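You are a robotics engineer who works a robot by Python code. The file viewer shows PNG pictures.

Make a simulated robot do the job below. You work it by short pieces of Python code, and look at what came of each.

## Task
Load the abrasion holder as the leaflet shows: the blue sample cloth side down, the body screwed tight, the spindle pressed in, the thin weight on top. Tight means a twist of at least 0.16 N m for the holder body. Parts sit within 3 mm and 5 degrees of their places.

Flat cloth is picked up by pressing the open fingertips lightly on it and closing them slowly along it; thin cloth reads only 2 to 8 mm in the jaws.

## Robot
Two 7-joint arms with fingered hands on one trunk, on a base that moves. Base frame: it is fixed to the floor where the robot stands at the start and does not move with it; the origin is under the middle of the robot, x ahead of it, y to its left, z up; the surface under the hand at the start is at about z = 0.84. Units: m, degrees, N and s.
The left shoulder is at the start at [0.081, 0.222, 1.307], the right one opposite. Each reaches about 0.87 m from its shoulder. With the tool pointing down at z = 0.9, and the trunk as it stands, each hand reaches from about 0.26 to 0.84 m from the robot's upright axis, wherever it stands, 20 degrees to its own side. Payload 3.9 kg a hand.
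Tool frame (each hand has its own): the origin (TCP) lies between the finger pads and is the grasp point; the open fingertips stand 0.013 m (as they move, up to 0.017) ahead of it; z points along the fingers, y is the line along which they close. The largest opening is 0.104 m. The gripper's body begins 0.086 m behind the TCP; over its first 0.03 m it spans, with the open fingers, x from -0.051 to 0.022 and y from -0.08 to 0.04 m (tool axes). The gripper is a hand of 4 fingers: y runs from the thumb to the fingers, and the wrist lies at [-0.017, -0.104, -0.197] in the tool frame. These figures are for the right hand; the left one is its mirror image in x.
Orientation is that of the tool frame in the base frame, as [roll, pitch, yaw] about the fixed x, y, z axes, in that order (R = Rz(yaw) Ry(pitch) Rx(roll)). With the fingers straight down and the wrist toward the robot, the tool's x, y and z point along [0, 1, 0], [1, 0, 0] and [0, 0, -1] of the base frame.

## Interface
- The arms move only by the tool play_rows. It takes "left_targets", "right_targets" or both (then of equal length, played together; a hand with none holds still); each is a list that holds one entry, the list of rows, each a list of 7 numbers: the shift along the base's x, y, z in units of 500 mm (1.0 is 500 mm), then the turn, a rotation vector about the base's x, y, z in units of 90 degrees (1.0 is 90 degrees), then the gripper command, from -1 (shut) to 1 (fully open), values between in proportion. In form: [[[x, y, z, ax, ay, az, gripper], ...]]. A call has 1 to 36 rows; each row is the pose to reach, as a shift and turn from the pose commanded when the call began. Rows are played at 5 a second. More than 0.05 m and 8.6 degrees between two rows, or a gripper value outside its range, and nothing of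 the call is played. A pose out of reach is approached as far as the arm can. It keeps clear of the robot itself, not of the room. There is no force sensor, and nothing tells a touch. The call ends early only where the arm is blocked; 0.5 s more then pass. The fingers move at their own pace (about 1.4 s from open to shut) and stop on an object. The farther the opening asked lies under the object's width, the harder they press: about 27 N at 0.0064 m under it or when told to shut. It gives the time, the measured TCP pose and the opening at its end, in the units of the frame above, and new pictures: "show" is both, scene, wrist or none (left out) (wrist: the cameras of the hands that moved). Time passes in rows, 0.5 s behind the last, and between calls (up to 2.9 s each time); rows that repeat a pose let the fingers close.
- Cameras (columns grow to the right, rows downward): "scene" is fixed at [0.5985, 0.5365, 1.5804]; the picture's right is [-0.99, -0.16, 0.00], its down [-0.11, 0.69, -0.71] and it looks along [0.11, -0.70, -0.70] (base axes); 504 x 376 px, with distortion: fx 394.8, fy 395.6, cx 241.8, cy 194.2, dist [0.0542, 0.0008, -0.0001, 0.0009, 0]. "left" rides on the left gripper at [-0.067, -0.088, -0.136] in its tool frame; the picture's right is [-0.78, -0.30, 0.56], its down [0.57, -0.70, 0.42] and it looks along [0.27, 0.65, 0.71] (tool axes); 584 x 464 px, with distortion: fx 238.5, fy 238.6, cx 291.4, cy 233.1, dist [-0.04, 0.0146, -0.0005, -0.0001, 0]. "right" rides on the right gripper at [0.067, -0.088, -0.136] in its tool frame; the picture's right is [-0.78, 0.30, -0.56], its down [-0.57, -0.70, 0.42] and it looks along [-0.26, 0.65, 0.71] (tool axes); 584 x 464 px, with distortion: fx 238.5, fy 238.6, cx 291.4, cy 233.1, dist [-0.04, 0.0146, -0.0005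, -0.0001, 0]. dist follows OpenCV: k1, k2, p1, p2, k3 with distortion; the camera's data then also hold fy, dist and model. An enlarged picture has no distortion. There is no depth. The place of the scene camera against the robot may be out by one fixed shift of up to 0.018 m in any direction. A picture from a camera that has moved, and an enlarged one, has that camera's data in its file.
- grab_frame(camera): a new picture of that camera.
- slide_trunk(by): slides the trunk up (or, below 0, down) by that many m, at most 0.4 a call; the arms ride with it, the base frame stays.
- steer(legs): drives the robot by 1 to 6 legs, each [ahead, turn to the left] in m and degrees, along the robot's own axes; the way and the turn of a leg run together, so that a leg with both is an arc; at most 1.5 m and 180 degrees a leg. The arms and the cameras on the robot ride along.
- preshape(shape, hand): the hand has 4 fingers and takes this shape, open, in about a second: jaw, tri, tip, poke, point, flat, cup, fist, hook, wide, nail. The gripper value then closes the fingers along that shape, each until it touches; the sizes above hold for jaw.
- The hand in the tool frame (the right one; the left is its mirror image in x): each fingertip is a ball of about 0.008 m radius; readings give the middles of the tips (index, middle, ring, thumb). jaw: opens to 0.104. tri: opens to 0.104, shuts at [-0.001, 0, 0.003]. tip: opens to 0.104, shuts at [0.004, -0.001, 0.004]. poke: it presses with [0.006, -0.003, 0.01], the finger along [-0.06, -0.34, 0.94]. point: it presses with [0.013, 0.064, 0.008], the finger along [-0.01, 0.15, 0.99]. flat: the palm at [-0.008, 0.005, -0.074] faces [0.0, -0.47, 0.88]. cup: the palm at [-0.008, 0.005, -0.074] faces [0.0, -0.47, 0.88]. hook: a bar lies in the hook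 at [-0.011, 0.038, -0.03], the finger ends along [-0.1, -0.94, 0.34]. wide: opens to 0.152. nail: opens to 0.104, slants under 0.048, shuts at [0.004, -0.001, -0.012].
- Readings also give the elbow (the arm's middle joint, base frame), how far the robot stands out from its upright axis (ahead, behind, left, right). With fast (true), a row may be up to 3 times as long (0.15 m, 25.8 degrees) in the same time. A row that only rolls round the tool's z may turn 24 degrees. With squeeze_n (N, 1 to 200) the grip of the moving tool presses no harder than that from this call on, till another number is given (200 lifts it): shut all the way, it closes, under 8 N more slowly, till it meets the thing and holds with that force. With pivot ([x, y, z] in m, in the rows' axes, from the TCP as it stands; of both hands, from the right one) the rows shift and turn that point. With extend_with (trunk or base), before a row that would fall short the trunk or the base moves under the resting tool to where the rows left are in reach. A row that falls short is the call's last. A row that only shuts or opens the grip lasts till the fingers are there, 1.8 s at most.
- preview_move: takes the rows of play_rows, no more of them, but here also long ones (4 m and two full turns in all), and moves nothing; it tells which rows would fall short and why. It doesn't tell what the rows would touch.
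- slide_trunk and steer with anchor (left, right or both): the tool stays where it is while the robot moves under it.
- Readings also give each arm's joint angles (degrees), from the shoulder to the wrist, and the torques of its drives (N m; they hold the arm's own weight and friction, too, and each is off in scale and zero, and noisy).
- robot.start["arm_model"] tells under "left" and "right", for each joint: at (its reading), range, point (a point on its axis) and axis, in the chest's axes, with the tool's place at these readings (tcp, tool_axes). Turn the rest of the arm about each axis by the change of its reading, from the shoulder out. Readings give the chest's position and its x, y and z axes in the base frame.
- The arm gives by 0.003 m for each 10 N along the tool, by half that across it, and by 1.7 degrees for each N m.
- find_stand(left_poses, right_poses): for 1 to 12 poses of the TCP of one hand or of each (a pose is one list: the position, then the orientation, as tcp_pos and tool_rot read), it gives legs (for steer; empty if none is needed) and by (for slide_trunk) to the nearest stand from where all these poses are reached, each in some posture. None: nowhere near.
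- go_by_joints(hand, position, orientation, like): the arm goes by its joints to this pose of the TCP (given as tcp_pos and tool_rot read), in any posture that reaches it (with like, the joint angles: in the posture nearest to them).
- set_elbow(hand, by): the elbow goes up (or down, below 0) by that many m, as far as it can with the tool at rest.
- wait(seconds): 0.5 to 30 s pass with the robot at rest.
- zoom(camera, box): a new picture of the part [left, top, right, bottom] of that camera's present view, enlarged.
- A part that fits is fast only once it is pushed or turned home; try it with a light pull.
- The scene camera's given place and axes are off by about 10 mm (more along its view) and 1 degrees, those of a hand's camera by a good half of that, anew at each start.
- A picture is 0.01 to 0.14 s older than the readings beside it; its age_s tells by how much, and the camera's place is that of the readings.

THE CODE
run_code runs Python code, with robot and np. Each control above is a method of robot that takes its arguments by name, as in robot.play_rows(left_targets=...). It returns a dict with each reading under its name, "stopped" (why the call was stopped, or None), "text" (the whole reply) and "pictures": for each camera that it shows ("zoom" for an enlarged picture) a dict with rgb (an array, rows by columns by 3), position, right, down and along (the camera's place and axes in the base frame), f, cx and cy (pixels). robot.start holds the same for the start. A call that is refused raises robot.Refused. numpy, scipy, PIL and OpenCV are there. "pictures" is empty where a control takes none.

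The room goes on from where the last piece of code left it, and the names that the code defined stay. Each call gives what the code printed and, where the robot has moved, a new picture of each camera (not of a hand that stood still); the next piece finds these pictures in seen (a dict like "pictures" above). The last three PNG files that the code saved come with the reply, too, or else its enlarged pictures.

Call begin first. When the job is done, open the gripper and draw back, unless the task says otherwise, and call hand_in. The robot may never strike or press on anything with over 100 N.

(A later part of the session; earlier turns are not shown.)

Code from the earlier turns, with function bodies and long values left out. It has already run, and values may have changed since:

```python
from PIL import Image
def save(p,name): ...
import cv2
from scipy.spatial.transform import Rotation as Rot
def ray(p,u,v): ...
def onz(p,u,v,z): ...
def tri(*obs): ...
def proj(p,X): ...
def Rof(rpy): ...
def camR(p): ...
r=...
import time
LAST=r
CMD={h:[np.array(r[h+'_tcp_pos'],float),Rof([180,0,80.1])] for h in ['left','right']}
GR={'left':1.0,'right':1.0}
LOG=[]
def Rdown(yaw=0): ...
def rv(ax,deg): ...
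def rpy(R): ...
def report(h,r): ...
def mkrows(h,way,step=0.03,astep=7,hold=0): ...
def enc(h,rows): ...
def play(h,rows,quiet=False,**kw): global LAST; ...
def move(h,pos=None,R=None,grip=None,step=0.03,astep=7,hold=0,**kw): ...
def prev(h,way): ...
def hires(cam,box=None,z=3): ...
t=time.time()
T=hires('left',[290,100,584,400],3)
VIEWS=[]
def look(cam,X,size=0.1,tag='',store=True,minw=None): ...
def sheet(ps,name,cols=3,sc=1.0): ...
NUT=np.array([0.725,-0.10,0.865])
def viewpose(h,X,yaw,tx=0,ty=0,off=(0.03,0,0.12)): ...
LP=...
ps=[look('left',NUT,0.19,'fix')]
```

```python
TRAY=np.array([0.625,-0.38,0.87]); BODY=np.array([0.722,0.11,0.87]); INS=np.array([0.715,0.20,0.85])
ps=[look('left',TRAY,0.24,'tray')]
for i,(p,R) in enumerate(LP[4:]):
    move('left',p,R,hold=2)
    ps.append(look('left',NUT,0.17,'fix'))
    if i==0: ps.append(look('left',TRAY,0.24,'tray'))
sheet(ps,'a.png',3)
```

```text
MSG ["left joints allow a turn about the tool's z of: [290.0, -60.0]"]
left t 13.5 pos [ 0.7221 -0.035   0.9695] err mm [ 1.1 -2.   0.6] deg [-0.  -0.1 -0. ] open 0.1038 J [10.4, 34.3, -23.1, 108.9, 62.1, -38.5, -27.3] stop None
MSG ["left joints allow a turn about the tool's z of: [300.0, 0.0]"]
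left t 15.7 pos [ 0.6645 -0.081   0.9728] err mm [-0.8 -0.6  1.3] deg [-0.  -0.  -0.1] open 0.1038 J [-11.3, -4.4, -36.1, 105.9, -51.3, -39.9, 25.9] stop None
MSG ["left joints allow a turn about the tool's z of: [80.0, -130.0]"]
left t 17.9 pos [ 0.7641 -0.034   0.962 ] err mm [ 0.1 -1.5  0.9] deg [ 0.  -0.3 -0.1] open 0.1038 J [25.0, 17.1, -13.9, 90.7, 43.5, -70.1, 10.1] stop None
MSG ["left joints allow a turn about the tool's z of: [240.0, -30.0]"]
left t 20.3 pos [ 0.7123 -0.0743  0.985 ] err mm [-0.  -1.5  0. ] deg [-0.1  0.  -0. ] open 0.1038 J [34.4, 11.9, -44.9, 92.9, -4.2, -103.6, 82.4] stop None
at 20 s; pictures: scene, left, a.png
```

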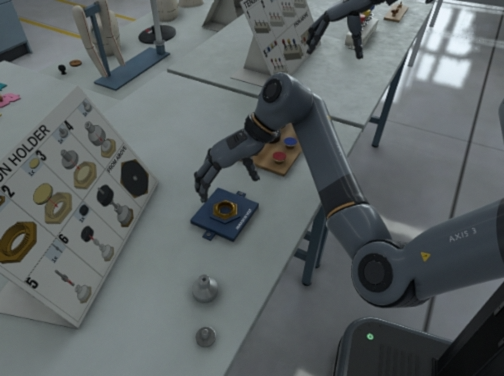

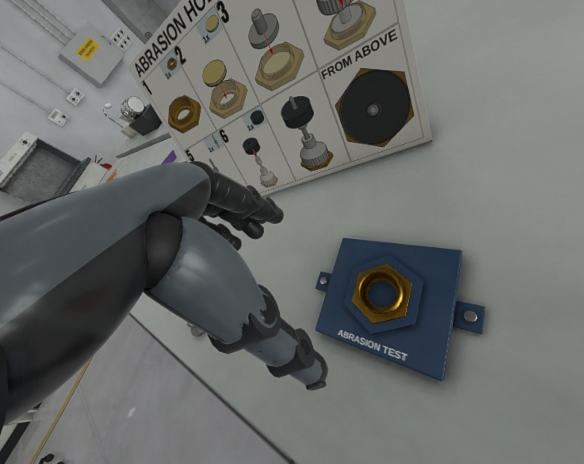

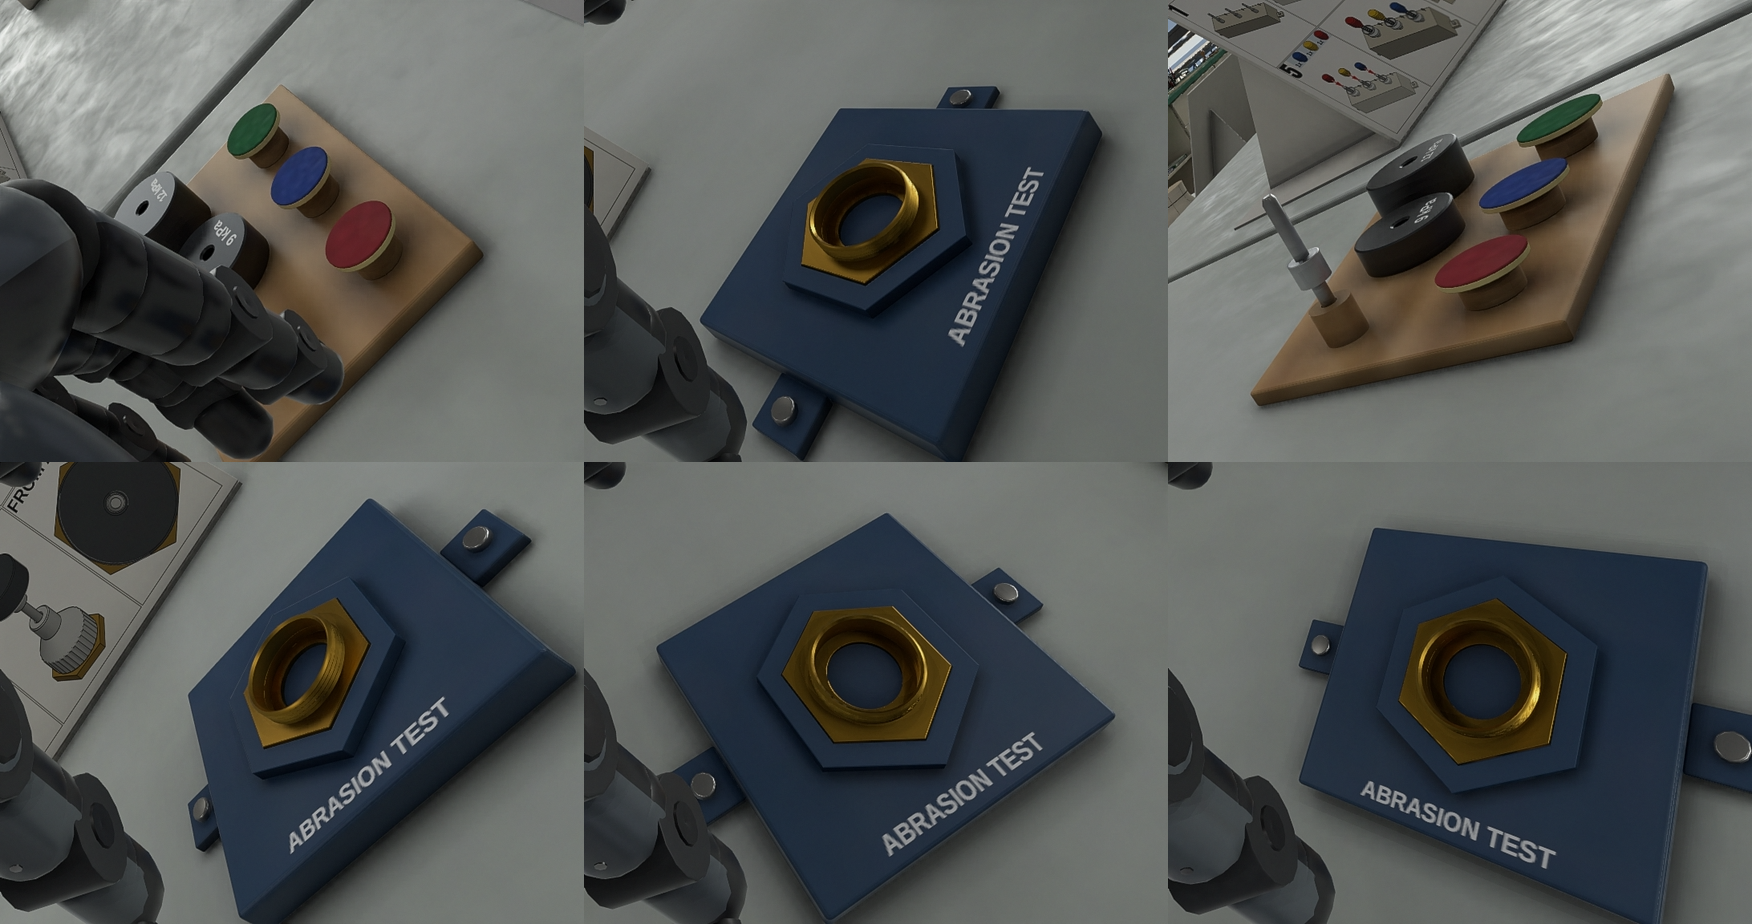

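```python
ps=[]
MID=np.array([0.72,0.155,0.87])
for a in [(10,0,0),(-60,0,0),(-20,-30,0)]:
    p,R=viewpose('left',MID,*a,off=(0.06,0,0.13))
    p[2]=max(p[2],1.0)
    move('left',p,R,hold=2)
    ps.append(look('left',BODY,0.09,'body')); ps.append(look('left',INS,0.08,'ins'))
sheet(ps,'a.png',3)
```

```text
MSG ["left joints allow a turn about the tool's z of: [230.0, -50.0]"]
left t 23.2 pos [0.7104 0.2145 0.9998] err mm [ 0.8  0.4 -0.2] deg [-0.   0.1 -0.2] open 0.1038 J [2.9, 45.6, -13.1, 120.9, 18.3, -81.5, 50.4] stop None
MSG ["left joints allow a turn about the tool's z of: [140.0, -130.0]"]
left t 25.8 pos [0.7729 0.1846 1.0004] err mm [ 0.9 -0.4  0.4] deg [0.2 0.  0.1] open 0.1038 J [23.6, 54.4, -15.3, 94.9, 77.5, -70.1, -31.1] stop None
MSG ["left joints allow a turn about the tool's z of: [30.0, -40.0]"]
left t 28.2 pos [0.6806 0.2314 1.0001] err mm [ 1.2 -2.2  0.1] deg [-0.2 -0.2  0.1] open 0.1038 J [-24.9, 32.3, 4.9, 128.7, 34.4, -34.2, -0.7] stop None
at 28 s; pictures: scene, left, a.png
```

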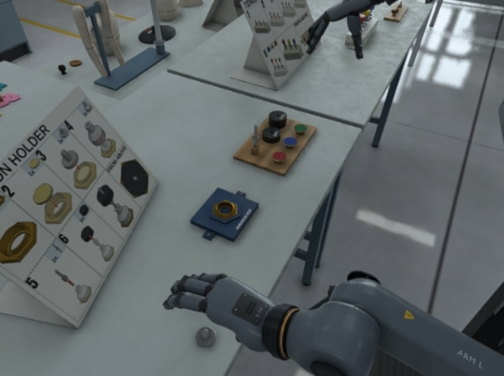

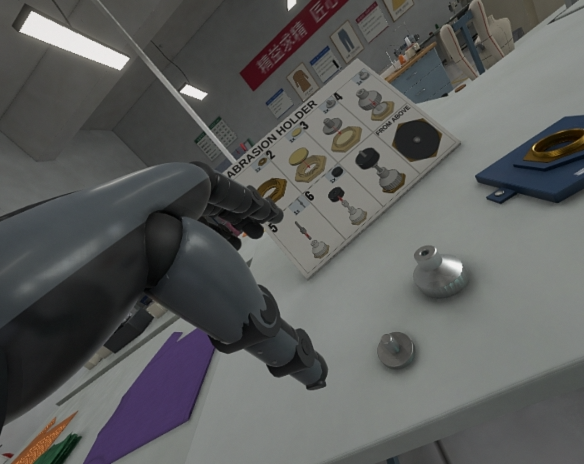

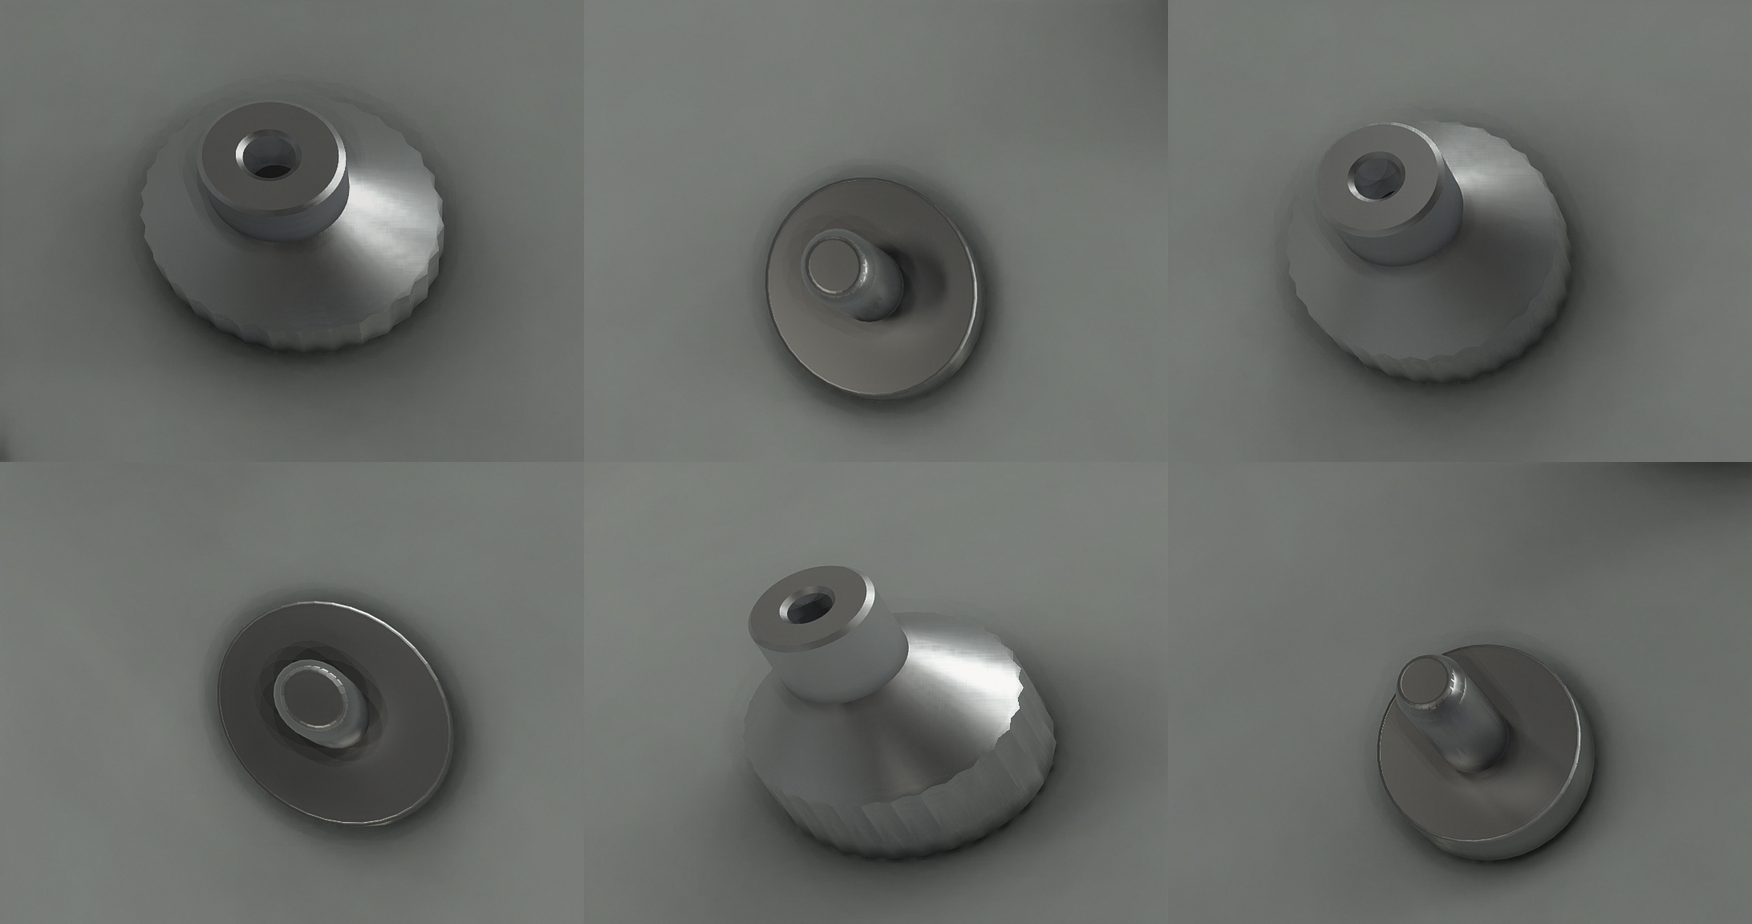

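```python
AM=robot.start['arm_model']
from scipy.optimize import least_squares
def fk(h,q,st=None,pts=False):
    st=st or LAST; m=AM[h]
    R=np.eye(3);t=np.zeros(3);P=[]
    for i in range(7):
        p=np.array(m['point'][i]);P.append(R@p+t)
        Ri=rv(m['axis'][i],q[i]-m['at'][i]); t=t+R@(p-Ri@p); R=R@Ri
    C=np.array(st['chest axes']).T; c=np.array(st['chest position'])
    pos=C@(R@np.array(m['tcp'])+t)+c; Rt=C@R@np.array(m['tool_axes']).T
    if pts: return pos,Rt,[C@p+c for p in P]
    return pos,Rt
def ik(h,pos,R,q0,w=0.002):
    lo,hi=np.array(AM[h]['range']).T; q0=np.clip(np.array(q0,float),lo+1,hi-1)
    def f(q):
        p,Rt=fk(h,q); return np.r_[(p-pos)*100,Rot.from_matrix(Rt@R.T).as_rotvec()*20,(q-q0)*w]
    s=least_squares(f,q0,bounds=(lo,hi)); return s.x,np.linalg.norm(s.fun[:6])
for h in ['left','right']:
    p,Rt=fk(h,LAST[h+'_joint angles']); print(h,p,rpy(Rt),LAST[h+'_tcp_pos'],LAST[h+'_tool_rot'])
print(fk('right',[33.9,28,-30.3,112.9,18.7,-95.9,45.5],robot.start,True))
move('left',[0.62,0.25,1.05],Rdown(-20))
q,e=ik('right',np.array([0.55,-0.40,1.12]),Rdown(-10),[20,40,-20,115,18,-90,45]);print(q,e,fk('right',q,pts=True))
```

```text
left [0.6809 0.2315 0.9998] [149.8679   0.0575  70.0281] [0.6806, 0.2314, 1.0001] [149.8, 0.1, 70.1]
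right [ 0.5127 -0.4377  1.1199] [179.9636   0.0155  80.0959] [0.511, -0.4373, 1.1195] [-180.0, -0.1, 80.2]
(array([ 0.595 , -0.1147,  1.0895]), array([[ 0.0009,  1.    ,  0.    ],
       [ 1.    , -0.0009, -0.0005],
       [-0.0005,  0.    , -1.    ]]), [array([ 0.0699, -0.153 ,  1.3047]), array([ 0.0813, -0.2214,  1.308 ]), array([ 0.1289, -0.2579,  1.2452]), array([ 0.2628, -0.3252,  1.1059]), array([ 0.3407, -0.2525,  1.1434]), array([ 0.4906, -0.1313,  1.2861]), array([ 0.5237, -0.1314,  1.2421])])
MSG ["left joints allow a turn about the tool's z of: [210.0, -70.0]"]
left t 29.7 pos [0.6186 0.2481 1.0495] err mm [-1.4 -1.9 -0.5] deg [-0.  -0.1  0.1] open 0.1038 J [-19.0, 50.2, 13.4, 138.7, 48.3, -75.5, 15.3] stop None
[  5.4441  41.2793   3.0345 138.4163  35.6187 -98.9797  29.435 ] 0.0007252882508388926 (array([ 0.55, -0.4 ,  1.12]), array([[ 0.1737,  0.9848,  0.    ],
       [ 0.9848, -0.1737,  0.    ],
       [-0.    , -0.    , -1.    ]]), [array([ 0.17  , -0.186 ,  1.3039]), array([ 0.1599, -0.2547,  1.3039]), array([ 0.1575, -0.3124,  1.239 ]), array([ 0.1809, -0.4521,  1.0915]), array([ 0.2749, -0.4284,  1.1495]), array([ 0.4442, -0.3985,  1.3166]), array([ 0.4768, -0.4042,  1.2726])])
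at 30 s; pictures: scene, left
```

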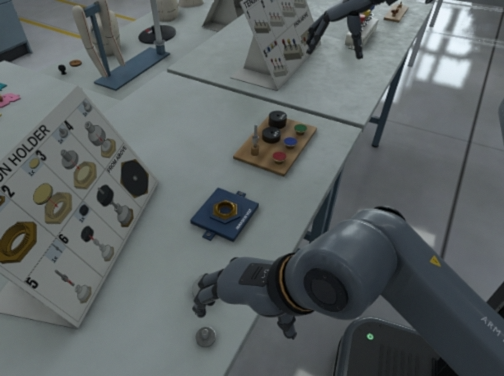

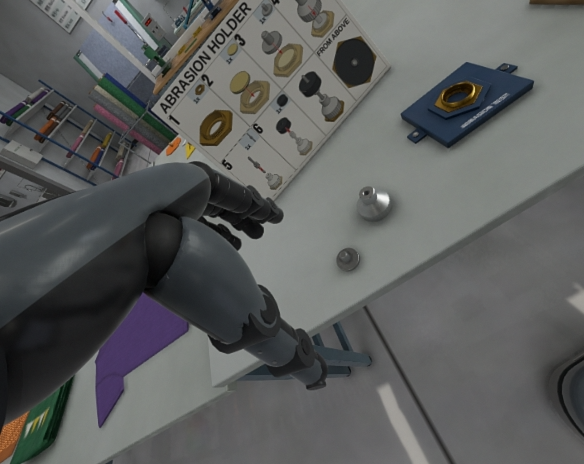

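```python
def gojoints(h,pos,R,like=None):
    global LAST
    kw={} if like is None else {'like':[float(x) for x in like]}
    r=robot.go_by_joints(hand=h,position=[float(x) for x in pos],orientation=[float(x) for x in rpy(R)],**kw); LAST=r
    CMD[h]=[np.array(pos,float),R.copy()]
    LOG.append((h,CMD[h][0].copy(),CMD[h][1].copy(),{k:v for k,v in r.items() if k!='pictures'}))
    report(h,r); return r
r=gojoints('right',[0.57,-0.40,1.13],Rdown(-10),q); print(r['text'])
```

```text
right t 33.2 pos [ 0.5704 -0.4002  1.131 ] err mm [ 0.4 -0.2  1. ] deg [-0.  -0.1  0.1] open 0.1035 J [9.1, 48.9, 0.3, 135.3, 40.7, -95.3, 34.5] stop None
time_s: 33.2
left_tcp_pos: [0.619, 0.2483, 1.0491]
left_tool_rot: [179.9, 0.0, 70.1]
left_opening: 0.1038
left_shape: jaw
left_fingertips: [[-0.0122, 0.0591, 0.0027], [0.0113, 0.06, 0.004], [0.0352, 0.0596, 0.0006], [0.0005, -0.0606, 0.0012]]
left_joint angles: [-19.1, 50.4, 13.4, 138.6, 48.4, -75.2, 15.4]
left_joint torques: [4.98, 10.94, 6.32, 3.78, -1.01, 0.79, 0.11]
left_elbow: [0.2171, 0.4211, 1.1277]
right_tcp_pos: [0.5704, -0.4002, 1.131]
right_tool_rot: [179.9, 0.0, 80.1]
right_opening: 0.1035
right_shape: jaw
right_fingertips: [[0.0124, 0.0586, 0.0029], [-0.0111, 0.0605, 0.0035], [-0.035, 0.0597, 0.0], [0.0004, -0.0606, 0.0016]]
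right_joint angles: [9.1, 48.9, 0.3, 135.3, 40.7, -95.3, 34.5]
right_joint torques: [9.71, 7.77, 6.0, 3.43, -1.13, 0.64, 0.11]
right_elbow: [0.1887, -0.4794, 1.1219]
trunk travel left (down, up): [-0.757, 0.183]
robot x, y, heading: [0.1241, -0.0222, -9.9]
stands out: [0.579, 0.243, 0.528, 0.519]
chest position: [0.1275, -0.0228, 1.3036]
chest axes: [[0.985, -0.1725, -0.0001], [0.1725, 0.985, 0.0], [0.0001, -0.0001, 1.0]]
at 33 s; pictures: scene, right
```

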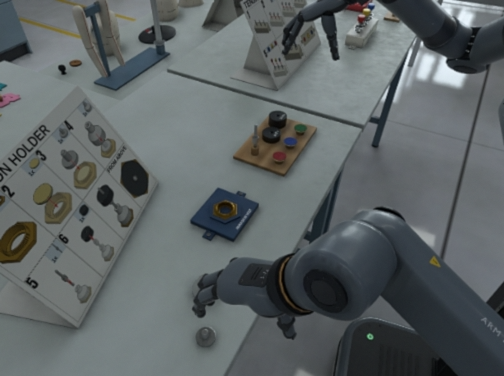

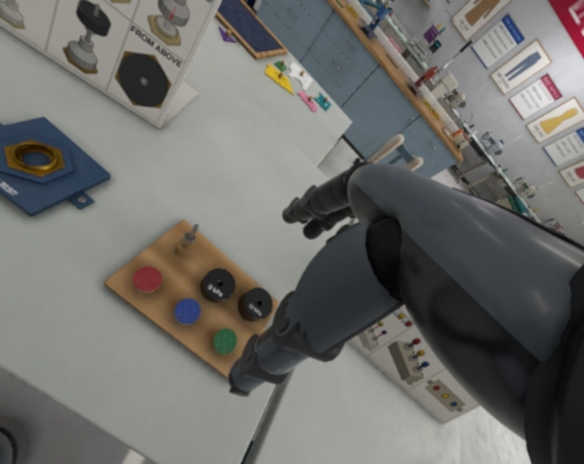

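```python
TRAY=np.array([0.635,-0.375,0.88])
ps=[]
for a in [(-30,0,0),(20,0,0),(75,0,0),(30,-30,0)]:
    p,R=viewpose('right',TRAY,*a,off=(0.07,0,0.15))
    p[2]=max(p[2],1.04)
    move('right',p,R,hold=2)
    ps.append(look('right',TRAY,0.2,'tray'))
sheet(ps,'a.png',2)
```

```text
MSG ["right joints allow a turn about the tool's z of: [40.0, -230.0]"]
right t 34.8 pos [ 0.6    -0.4363  1.0394] err mm [ 0.  -0.7 -0.6] deg [-0.3  0.1  0.1] open 0.1035 J [7.2, 44.8, -11.3, 123.4, 20.2, -88.7, 49.4] stop None
MSG ["right joints allow a turn about the tool's z of: [100.0, -170.0]"]
right t 36.9 pos [ 0.6596 -0.4399  1.0396] err mm [ 0.7  0.9 -0.4] deg [-0.2 -0.4 -0.2] open 0.1035 J [18.1, 51.4, -8.3, 105.5, 60.5, -72.4, -6.0] stop None
MSG ["right joints allow a turn about the tool's z of: [230.0, -50.0]"]
right t 39.1 pos [ 0.7021 -0.3914  1.0402] err mm [-0.5  1.7  0.2] deg [ 0.2  0.1 -0. ] open 0.1035 J [45.0, 43.7, -18.9, 72.9, 86.9, -92.4, -64.0] stop None
MSG ["right joints allow a turn about the tool's z of: [170.0, -160.0]"]
right t 41.4 pos [ 0.6054 -0.4735  1.0395] err mm [ 0.4 -0.4 -0.5] deg [-0.2 -0.   0.1] open 0.1035 J [-4.9, 42.9, 17.4, 109.0, 90.1, -59.1, -45.2] stop None
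at 41 s; pictures: scene, right, a.png
```

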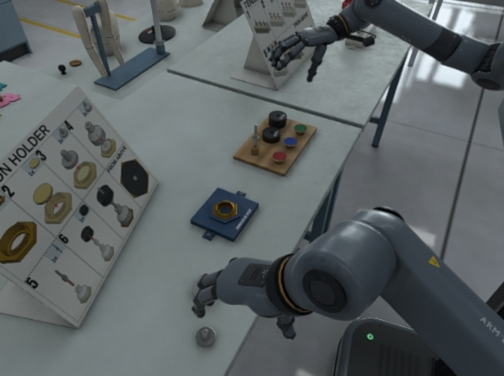

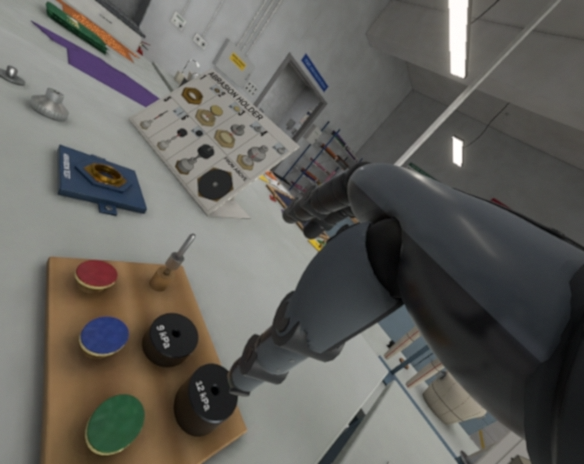

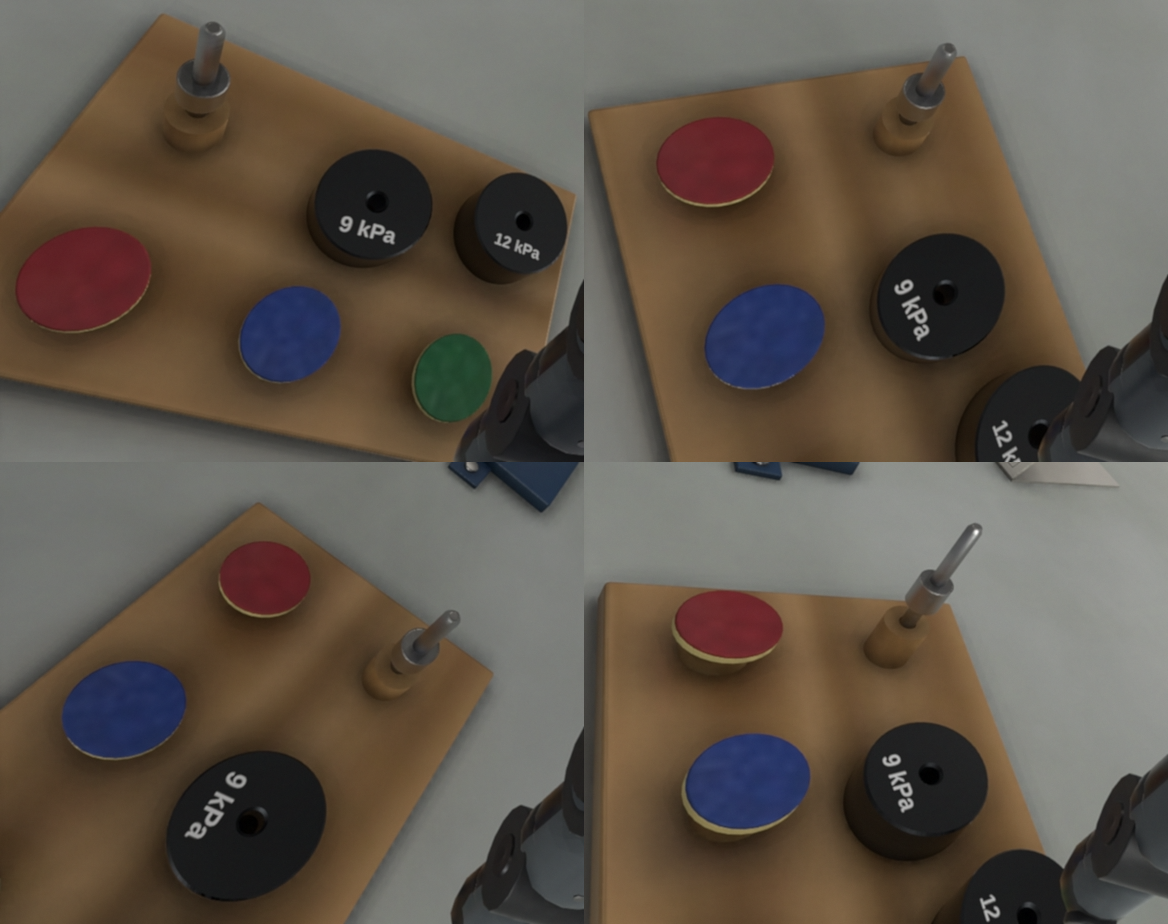

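```python
ps=[look('right',[0.685,-0.325,0.91],0.12,'spin'),look('right',NUT,0.19,'fix')]
move('right',[0.66,-0.25,1.06],Rdown(20))
for a in [(-20,0,0),(35,0,0),(100,0,0),(60,-30,0),(30,-25,-20),(30,0,25)]:
    p,R=viewpose('right',NUT,*a,off=(0.03,0,0.135))
    p[2]=max(p[2],1.0)
    move('right',p,R,hold=2)
    ps.append(look('right',NUT,0.17,'fix'))
sheet(ps,'a.png',3)
```

```text
MSG ["right joints allow a turn about the tool's z of: [70.0, -200.0]"]
right t 43.6 pos [ 0.6594 -0.2492  1.0599] err mm [-0.6  0.8 -0.1] deg [-0.   0.1 -0.2] open 0.1035 J [26.4, 39.9, -26.1, 119.4, 41.1, -80.9, 19.5] stop None
MSG ["right joints allow a turn about the tool's z of: [50.0, -160.0]"]
right t 45.5 pos [ 0.7153 -0.1297  0.9997] err mm [ 0.6 -1.5 -0.3] deg [ 0.3 -0.1 -0.1] open 0.1035 J [37.3, 14.0, -46.3, 94.9, 3.6, -91.8, 65.1] stop None
MSG ["right joints allow a turn about the tool's z of: [130.0, -80.0]"]
right t 47.7 pos [ 0.7431 -0.1252  1.0017] err mm [ 0.9 -0.6  1.7] deg [0.1 0.1 0.2] open 0.1035 J [43.4, 25.7, -42.9, 92.4, 43.7, -67.3, 9.2] stop None
MSG ["right joints allow a turn about the tool's z of: [180.0, 0.0]"]
right t 50.3 pos [ 0.7537 -0.0966  1.0009] err mm [-0.8 -1.8  0.9] deg [ 0.2  0.  -0. ] open 0.1035 J [67.6, 12.2, -41.1, 47.0, 87.0, -84.5, -73.4] stop None
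MSG ["right joints allow a turn about the tool's z of: [110.0, -150.0]"]
right t 52.7 pos [ 0.7163 -0.1736  1.0006] err mm [-0.9 -0.1  0.6] deg [0.  0.1 0.2] open 0.1035 J [26.6, 32.4, -23.1, 94.8, 87.3, -53.7, -49.0] stop None
MSG ["right joints allow a turn about the tool's z of: [20.0, -280.0]"]
right t 54.9 pos [ 0.6659 -0.1133  1.0003] err mm [0.1 0.1 0.3] deg [-0. -0.  0.] open 0.1035 J [2.7, 9.5, -40.2, 113.8, -17.0, -49.3, 7.5] stop None
MSG ["right joints allow a turn about the tool's z of: [120.0, -40.0]"]
right t 57.1 pos [ 0.7667 -0.1729  1.0012] err mm [-0.4  0.1  1.2] deg [ 0.  -0.1 -0.1] open 0.1035 J [42.8, 14.5, -15.8, 72.6, 57.2, -76.5, -6.1] stop None
at 57 s; pictures: scene, right, a.png
```

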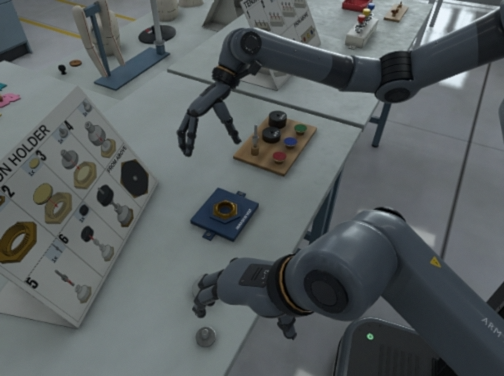

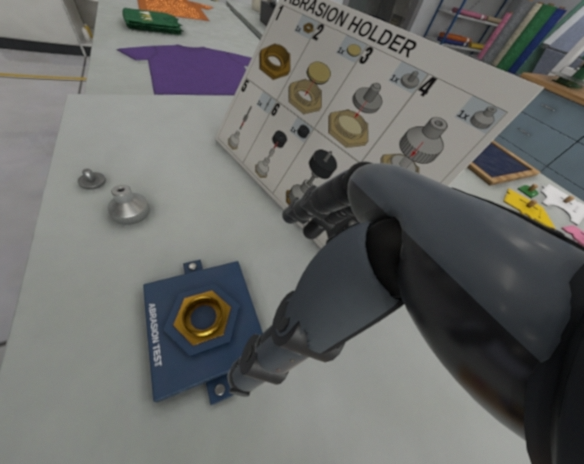

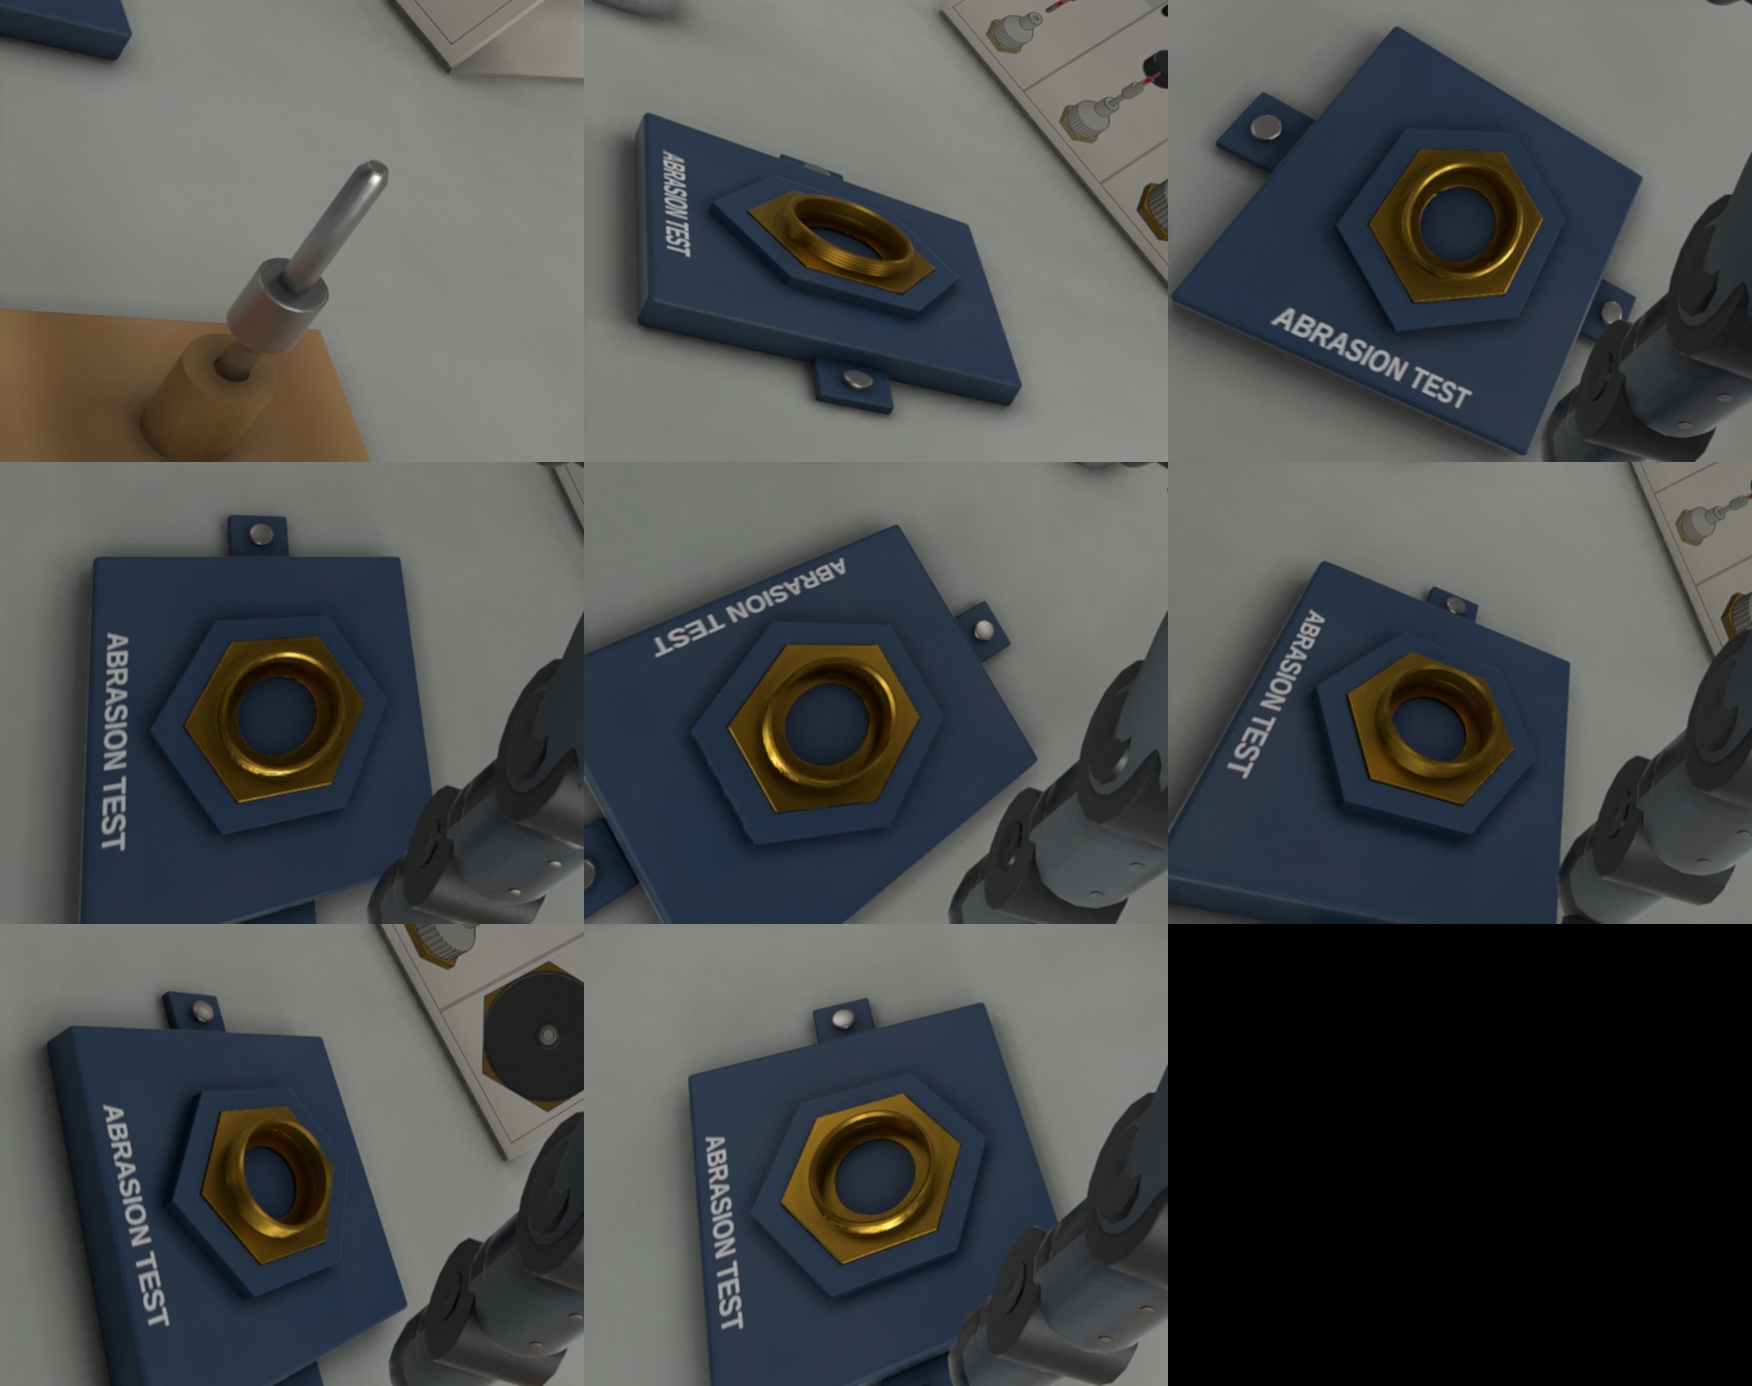

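```python
def rvec(R): return Rot.from_matrix(R).as_rotvec()
def orth(R):
    U,_,Vt=np.linalg.svd(R); return U@Vt
MOUNT={}
for h in ['left','right']:
    vs=[];seen_t=set()
    for p in VIEWS:
        if p['cam']==h and p['t'] not in seen_t: vs.append(p); seen_t.add(p['t'])
    mp=np.mean([p['rot'].T@(p['position']-p['tcp']) for p in vs],0)
    mR=orth(np.mean([p['rot'].T@camR(p) for p in vs],0))
    MOUNT[h]=(mp,mR); print(h,mp,mR.T)
    D=[]
    for p in vs:
        Rc=orth(camR(p))@mR.T; pc=p['position']-Rc@mp
        pf,Rf=fk(h,p['state'][h+'_joint angles'],p['state'])
        c,Rk=p['cmd']
        D.append(np.r_[(p['tcp']-c)*1e3,(pc-c)*1e3,(pf-c)*1e3,np.degrees(rvec(p['rot']@Rk.T)),np.degrees(rvec(Rc@Rk.T)),np.degrees(rvec(Rf@Rk.T))])
    D=np.array(D); print(np.round(D,1)); print('mean',np.round(D.mean(0),2)); print('std',np.round(D.std(0),2))
```

```text
left [-0.0673 -0.0889 -0.1364] [[-0.7761 -0.2958  0.557 ]
 [ 0.5722 -0.7016  0.4246]
 [ 0.2652  0.6483  0.7137]]
[[ 0.   0.   0.   0.6 -1.8 -0.1  0.3 -1.5  0.5 -0.1  0.1 -0.   0.   0.  -0.  -0.  -0.   0.1]
 [-0.5  0.4  1.6 -0.6  0.3  0.7 -1.1 -0.2  1.4 -0.1  0.   0.1 -0.1  0.   0.1  0.1 -0.   0.1]
 [ 1.3 -0.8  1.   0.5  0.   0.5  0.1 -1.2  0.2 -0.1 -0.1 -0.2 -0.1 -0.1 -0.2 -0.2 -0.1 -0.1]
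 [ 0.1 -1.1  1.2  0.5 -1.   0.8 -0.1 -1.6  0.5  0.1  0.1 -0.1  0.1 -0.  -0.2  0.2  0.1 -0.1]
 [-0.9 -0.6  0.2 -0.8 -1.4  0.4 -0.5 -2.4  0.7 -0.3 -0.1 -0.1 -0.3 -0.   0.  -0.3 -0.1 -0. ]
 [ 1.1 -2.   0.6  0.3 -1.7  1.1  1.2 -0.1  1.2 -0.  -0.1 -0.  -0.1 -0.  -0.  -0.1 -0.  -0. ]
 [-0.8 -0.6  1.3 -1.4 -0.9  1.1 -0.8 -1.4  0.4 -0.  -0.  -0.1 -0.1 -0.  -0.1 -0.  -0.  -0.1]
 [ 0.1 -1.5  0.9  0.9 -1.2 -0.1  1.6 -1.4  0.3  0.  -0.3 -0.1  0.1 -0.2 -0.2  0.1 -0.3 -0.1]
 [-0.  -1.5  0.  -0.1 -1.6  1.2  0.3 -2.   1.6 -0.1  0.  -0.  -0.1  0.1 -0.  -0.1  0.  -0.1]
 [ 0.8  0.4 -0.2  0.3  1.1 -0.5  0.8  0.1 -0.1 -0.   0.1 -0.2  0.  -0.1 -0.1  0.   0.  -0.1]
 [ 0.9 -0.4  0.4  1.  -1.1 -0.   1.5 -1.6  1.8  0.2  0.   0.1  0.2  0.1  0.   0.2  0.   0. ]
 [ 1.2 -2.2  0.1  0.6 -1.6  0.8  1.5 -2.2 -0.2 -0.2 -0.2  0.1 -0.1 -0.2  0.  -0.1 -0.1  0. ]]
mean [ 0.28 -0.83  0.59  0.16 -0.9   0.48  0.4  -1.29  0.7  -0.05 -0.03 -0.04 -0.04 -0.03 -0.05 -0.03 -0.05 -0.02]
std [0.74 0.82 0.57 0.69 0.87 0.55 0.9  0.79 0.64 0.12 0.13 0.1  0.14 0.1  0.1  0.15 0.11 0.08]
right [ 0.0665 -0.0884 -0.1367] [[-0.7757  0.2959 -0.5574]
 [-0.5724 -0.7018  0.4241]
 [-0.2656  0.648   0.7138]]
[[ 0.  -0.7 -0.6 -0.8  0.7  1.3  0.3  0.5  0.3 -0.3  0.1  0.1 -0.2  0.1 -0.  -0.3  0.1  0.1]
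 [ 0.7  0.9 -0.4 -0.1 -0.1  1.1  1.9 -0.1  0.2 -0.2 -0.4 -0.2 -0.2 -0.4 -0.1 -0.2 -0.4 -0.1]
 [-0.5  1.7  0.2 -0.4  0.9 -0.5 -0.1  1.9 -0.1  0.2  0.1 -0.   0.2  0.1  0.   0.2  0.   0.1]
 [ 0.4 -0.4 -0.5  0.3 -0.6 -0.7  0.2  0.1 -0.2 -0.2 -0.   0.1 -0.2  0.1  0.1 -0.2  0.1  0.1]
 [ 0.6 -1.5 -0.3  2.  -2.1 -0.3  0.2 -1.7  0.6  0.3 -0.1 -0.1  0.2 -0.2 -0.   0.2 -0.1 -0.1]
 [ 0.9 -0.6  1.7  0.4  0.9  0.9 -0.6  1.2  1.1  0.1  0.1  0.2  0.1  0.1  0.2  0.   0.1  0.2]
 [-0.8 -1.8  0.9 -0.8 -1.9  1.1 -1.9 -0.1  1.8  0.2  0.  -0.   0.3  0.   0.1  0.2  0.   0. ]
 [-0.9 -0.1  0.6 -0.6  0.4  0.2 -1.8  0.6  2.   0.   0.1  0.2  0.1  0.   0.1  0.2  0.1  0. ]
 [ 0.1  0.1  0.3  0.3 -0.1  0.2  0.9  1.7  1.6 -0.  -0.   0.  -0.1 -0.   0.  -0.1 -0.1  0.1]
 [-0.4  0.1  1.2  0.7  0.2 -0.1 -0.3  0.9  0.2  0.  -0.1 -0.1  0.1  0.  -0.1  0.1  0.  -0.1]]
mean [-0.02 -0.24  0.31  0.1  -0.17  0.31 -0.11  0.51  0.75  0.02 -0.02  0.02  0.03 -0.02  0.02  0.01 -0.03  0.04]
std [0.61 0.99 0.74 0.82 1.01 0.69 1.09 0.99 0.78 0.19 0.14 0.13 0.17 0.14 0.09 0.19 0.14 0.11]
at 57 s; pictures: none, as the robot has not moved
```

```python
from scipy.ndimage import map_coordinates, gaussian_filter
def toolpose(p):
    h=p['cam'];mp,mR=MOUNT[h]
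    Rc=orth(camR(p))@mR.T; pc=p['position']-Rc@mp
    pf,Rf=fk(h,p['state'][h+'_joint angles'],p['state'])
    return 0.42*p['tcp']+0.42*pc+0.16*pf, orth(0.35*p['rot']+0.45*Rc+0.2*Rf)
CAL={'left':np.zeros(6),'right':np.zeros(6),'scene':np.zeros(6)}
DEL={}
def campose(p,cal=None,d=None):
    h=p['cam']; cal=CAL[h] if cal is None else cal
    if h=='scene':
        return np.array(p['position'])+cal[:3],Rot.from_rotvec(cal[3:]).as_matrix()@orth(camR(p))
    if 'tp' not in p: p['tp']=toolpose(p)
    t,R=p['tp']; d=DEL.get((h,p['t']),np.zeros(6)) if d is None else d
    t=t+d[:3];R=Rot.from_rotvec(d[3:]).as_matrix()@R
    mp,mR=MOUNT[h]
    return t+R@(mp+cal[:3]),R@Rot.from_rotvec(cal[3:]).as_matrix()@mR
def fixed(p,cal=None,d=None):
    o,R=campose(p,cal,d); q=dict(p); q['position']=o;q['right'],q['down'],q['along']=R.T; return q
def back(o,R,p,uv,z):
    uv=np.atleast_2d(uv); d=np.c_[(uv[:,0]-p['cx'])/p['f'],(uv[:,1]-p['cy'])/p['f'],np.ones(len(uv))]@R.T
    return o+d*((z-o[2])/d[:,2])[:,None]
def contour(score,thr,seed,minpts=30):
    m=(score>thr).astype(np.uint8)
    cs,_=cv2.findContours(m,cv2.RETR_EXTERNAL,cv2.CHAIN_APPROX_NONE)
    cs=[c for c in cs if cv2.pointPolygonTest(c,(float(seed[0]),float(seed[1])),False)>0]
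    if not cs: return None
    c=cs[0][:,0,:].astype(float)
    gy,gx=np.gradient(score)
    for _ in range(3):
        co=[c[:,1],c[:,0]];s=map_coordinates(score,co,order=1);g=np.c_[map_coordinates(gx,co,order=1),map_coordinates(gy,co,order=1)]
        st=-((s-thr)/np.maximum((g**2).sum(1),1e-6))[:,None]*g; c=c+np.clip(st,-0.7,0.7)
    H,W=score.shape
    return c[(c[:,0]>2)&(c[:,1]>2)&(c[:,0]<W-3)&(c[:,1]<H-3)]
FV=[p for p in VIEWS if p['tag']=='fix']
ims=[]
for p in FV:
    im=p['rgb'].astype(float); sc=gaussian_filter((im[...,0]-im[...,2])/(im[...,0]+im[...,2]+15),0.7)
    p['hex']=contour(sc,0.15,proj(fixed(p),NUT)[0])
    v=p['rgb'].copy()
    for u,w in p['hex']: v[int(round(w)),int(round(u))]=[255,0,0]
    ims.append(v[80:380,140:440])
sheet(ims,'a.png',6)
print(len(FV),[p['id'] for p in FV])
```

```text
16 [0, 1, 2, 3, 4, 6, 8, 9, 10, 22, 23, 24, 25, 26, 27, 28]
at 57 s; pictures: a.png
```

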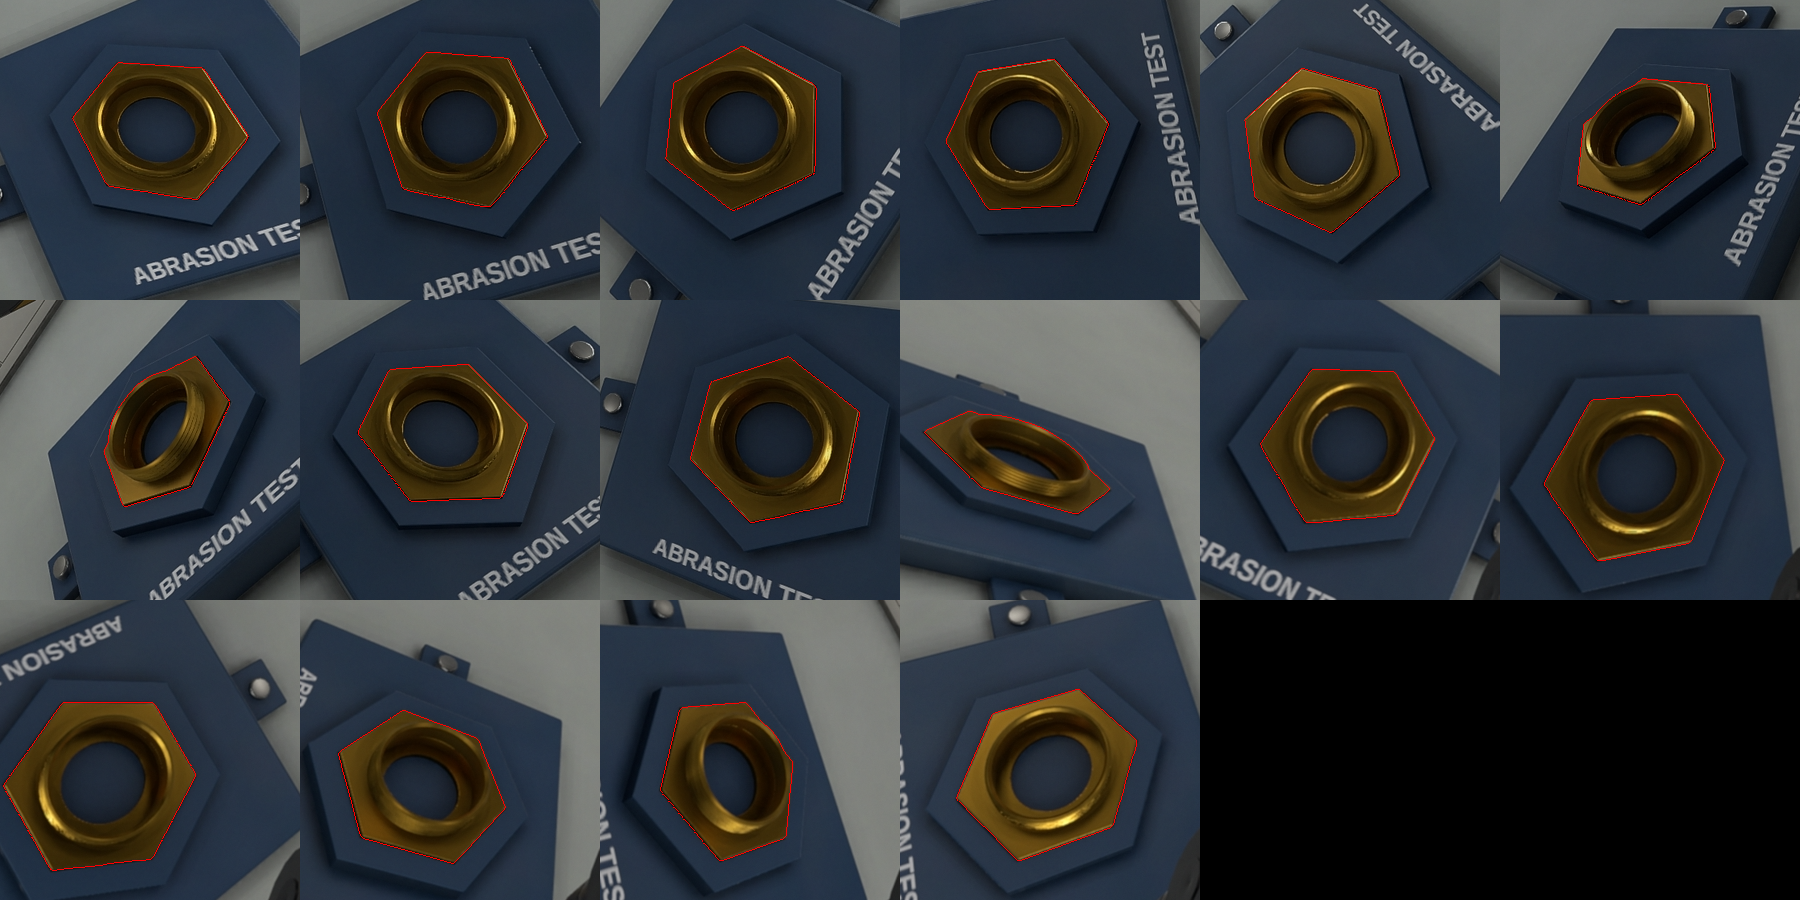

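```python
TV=[p for p in VIEWS if p['tag']=='tray']
SAMP={'blue':np.array([0.593,-0.380,0.875]),'red':np.array([0.616,-0.310,0.875]),'green':np.array([0.571,-0.449,0.875])}
def colscore(p,c):
    im=gaussian_filter(p['rgb'].astype(float),(0.6,0.6,0));r,g,b=im[...,0],im[...,1],im[...,2];s=r+g+b+15
    return {'blue':((b-r)/s,0.10),'red':((r+b*0.8-1.8*g)/s,0.17),'green':((g-r)/s,0.04)}[c]
ims=[]
for p in TV:
    v=p['rgb'].copy();p['circ']={}
    for c,X in SAMP.items():
        sc,thr=colscore(p,c); k=contour(sc,thr,proj(fixed(p),X)[0])
        if k is None or len(k)>900: continue
        p['circ'][c]=k
        for u,w in k: v[int(round(w)),int(round(u))]=[255,255,255]
    ims.append(v)
sheet(ims,'a.png',3)
def rect(p,c,z,half,res=0.0002,yaw=0):
    n=int(2*half[0]/res),int(2*half[1]/res)
    a,b=np.meshgrid((np.arange(n[0])-n[0]/2)*res,(np.arange(n[1])-n[1]/2)*res)
    cy,sy=np.cos(np.radians(yaw)),np.sin(np.radians(yaw))
    # picture right = -y, picture down = -x (turned by yaw)
    X=np.stack([c[0]-b*cy+a*sy,c[1]-b*sy-a*cy,np.full_like(a,z)],-1)
    uv=proj(fixed(p),X.reshape(-1,3)).reshape(n[1],n[0],2).astype(np.float32)
    return cv2.remap(np.asarray(p['rgb']),uv[...,0],uv[...,1],cv2.INTER_CUBIC),X
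sheet([rect(p,NUT,0.855,(0.07,0.07),0.0005,-19)[0] for p in FV],'b.png',6)
```

```text
at 57 s; pictures: a.png, b.png
```

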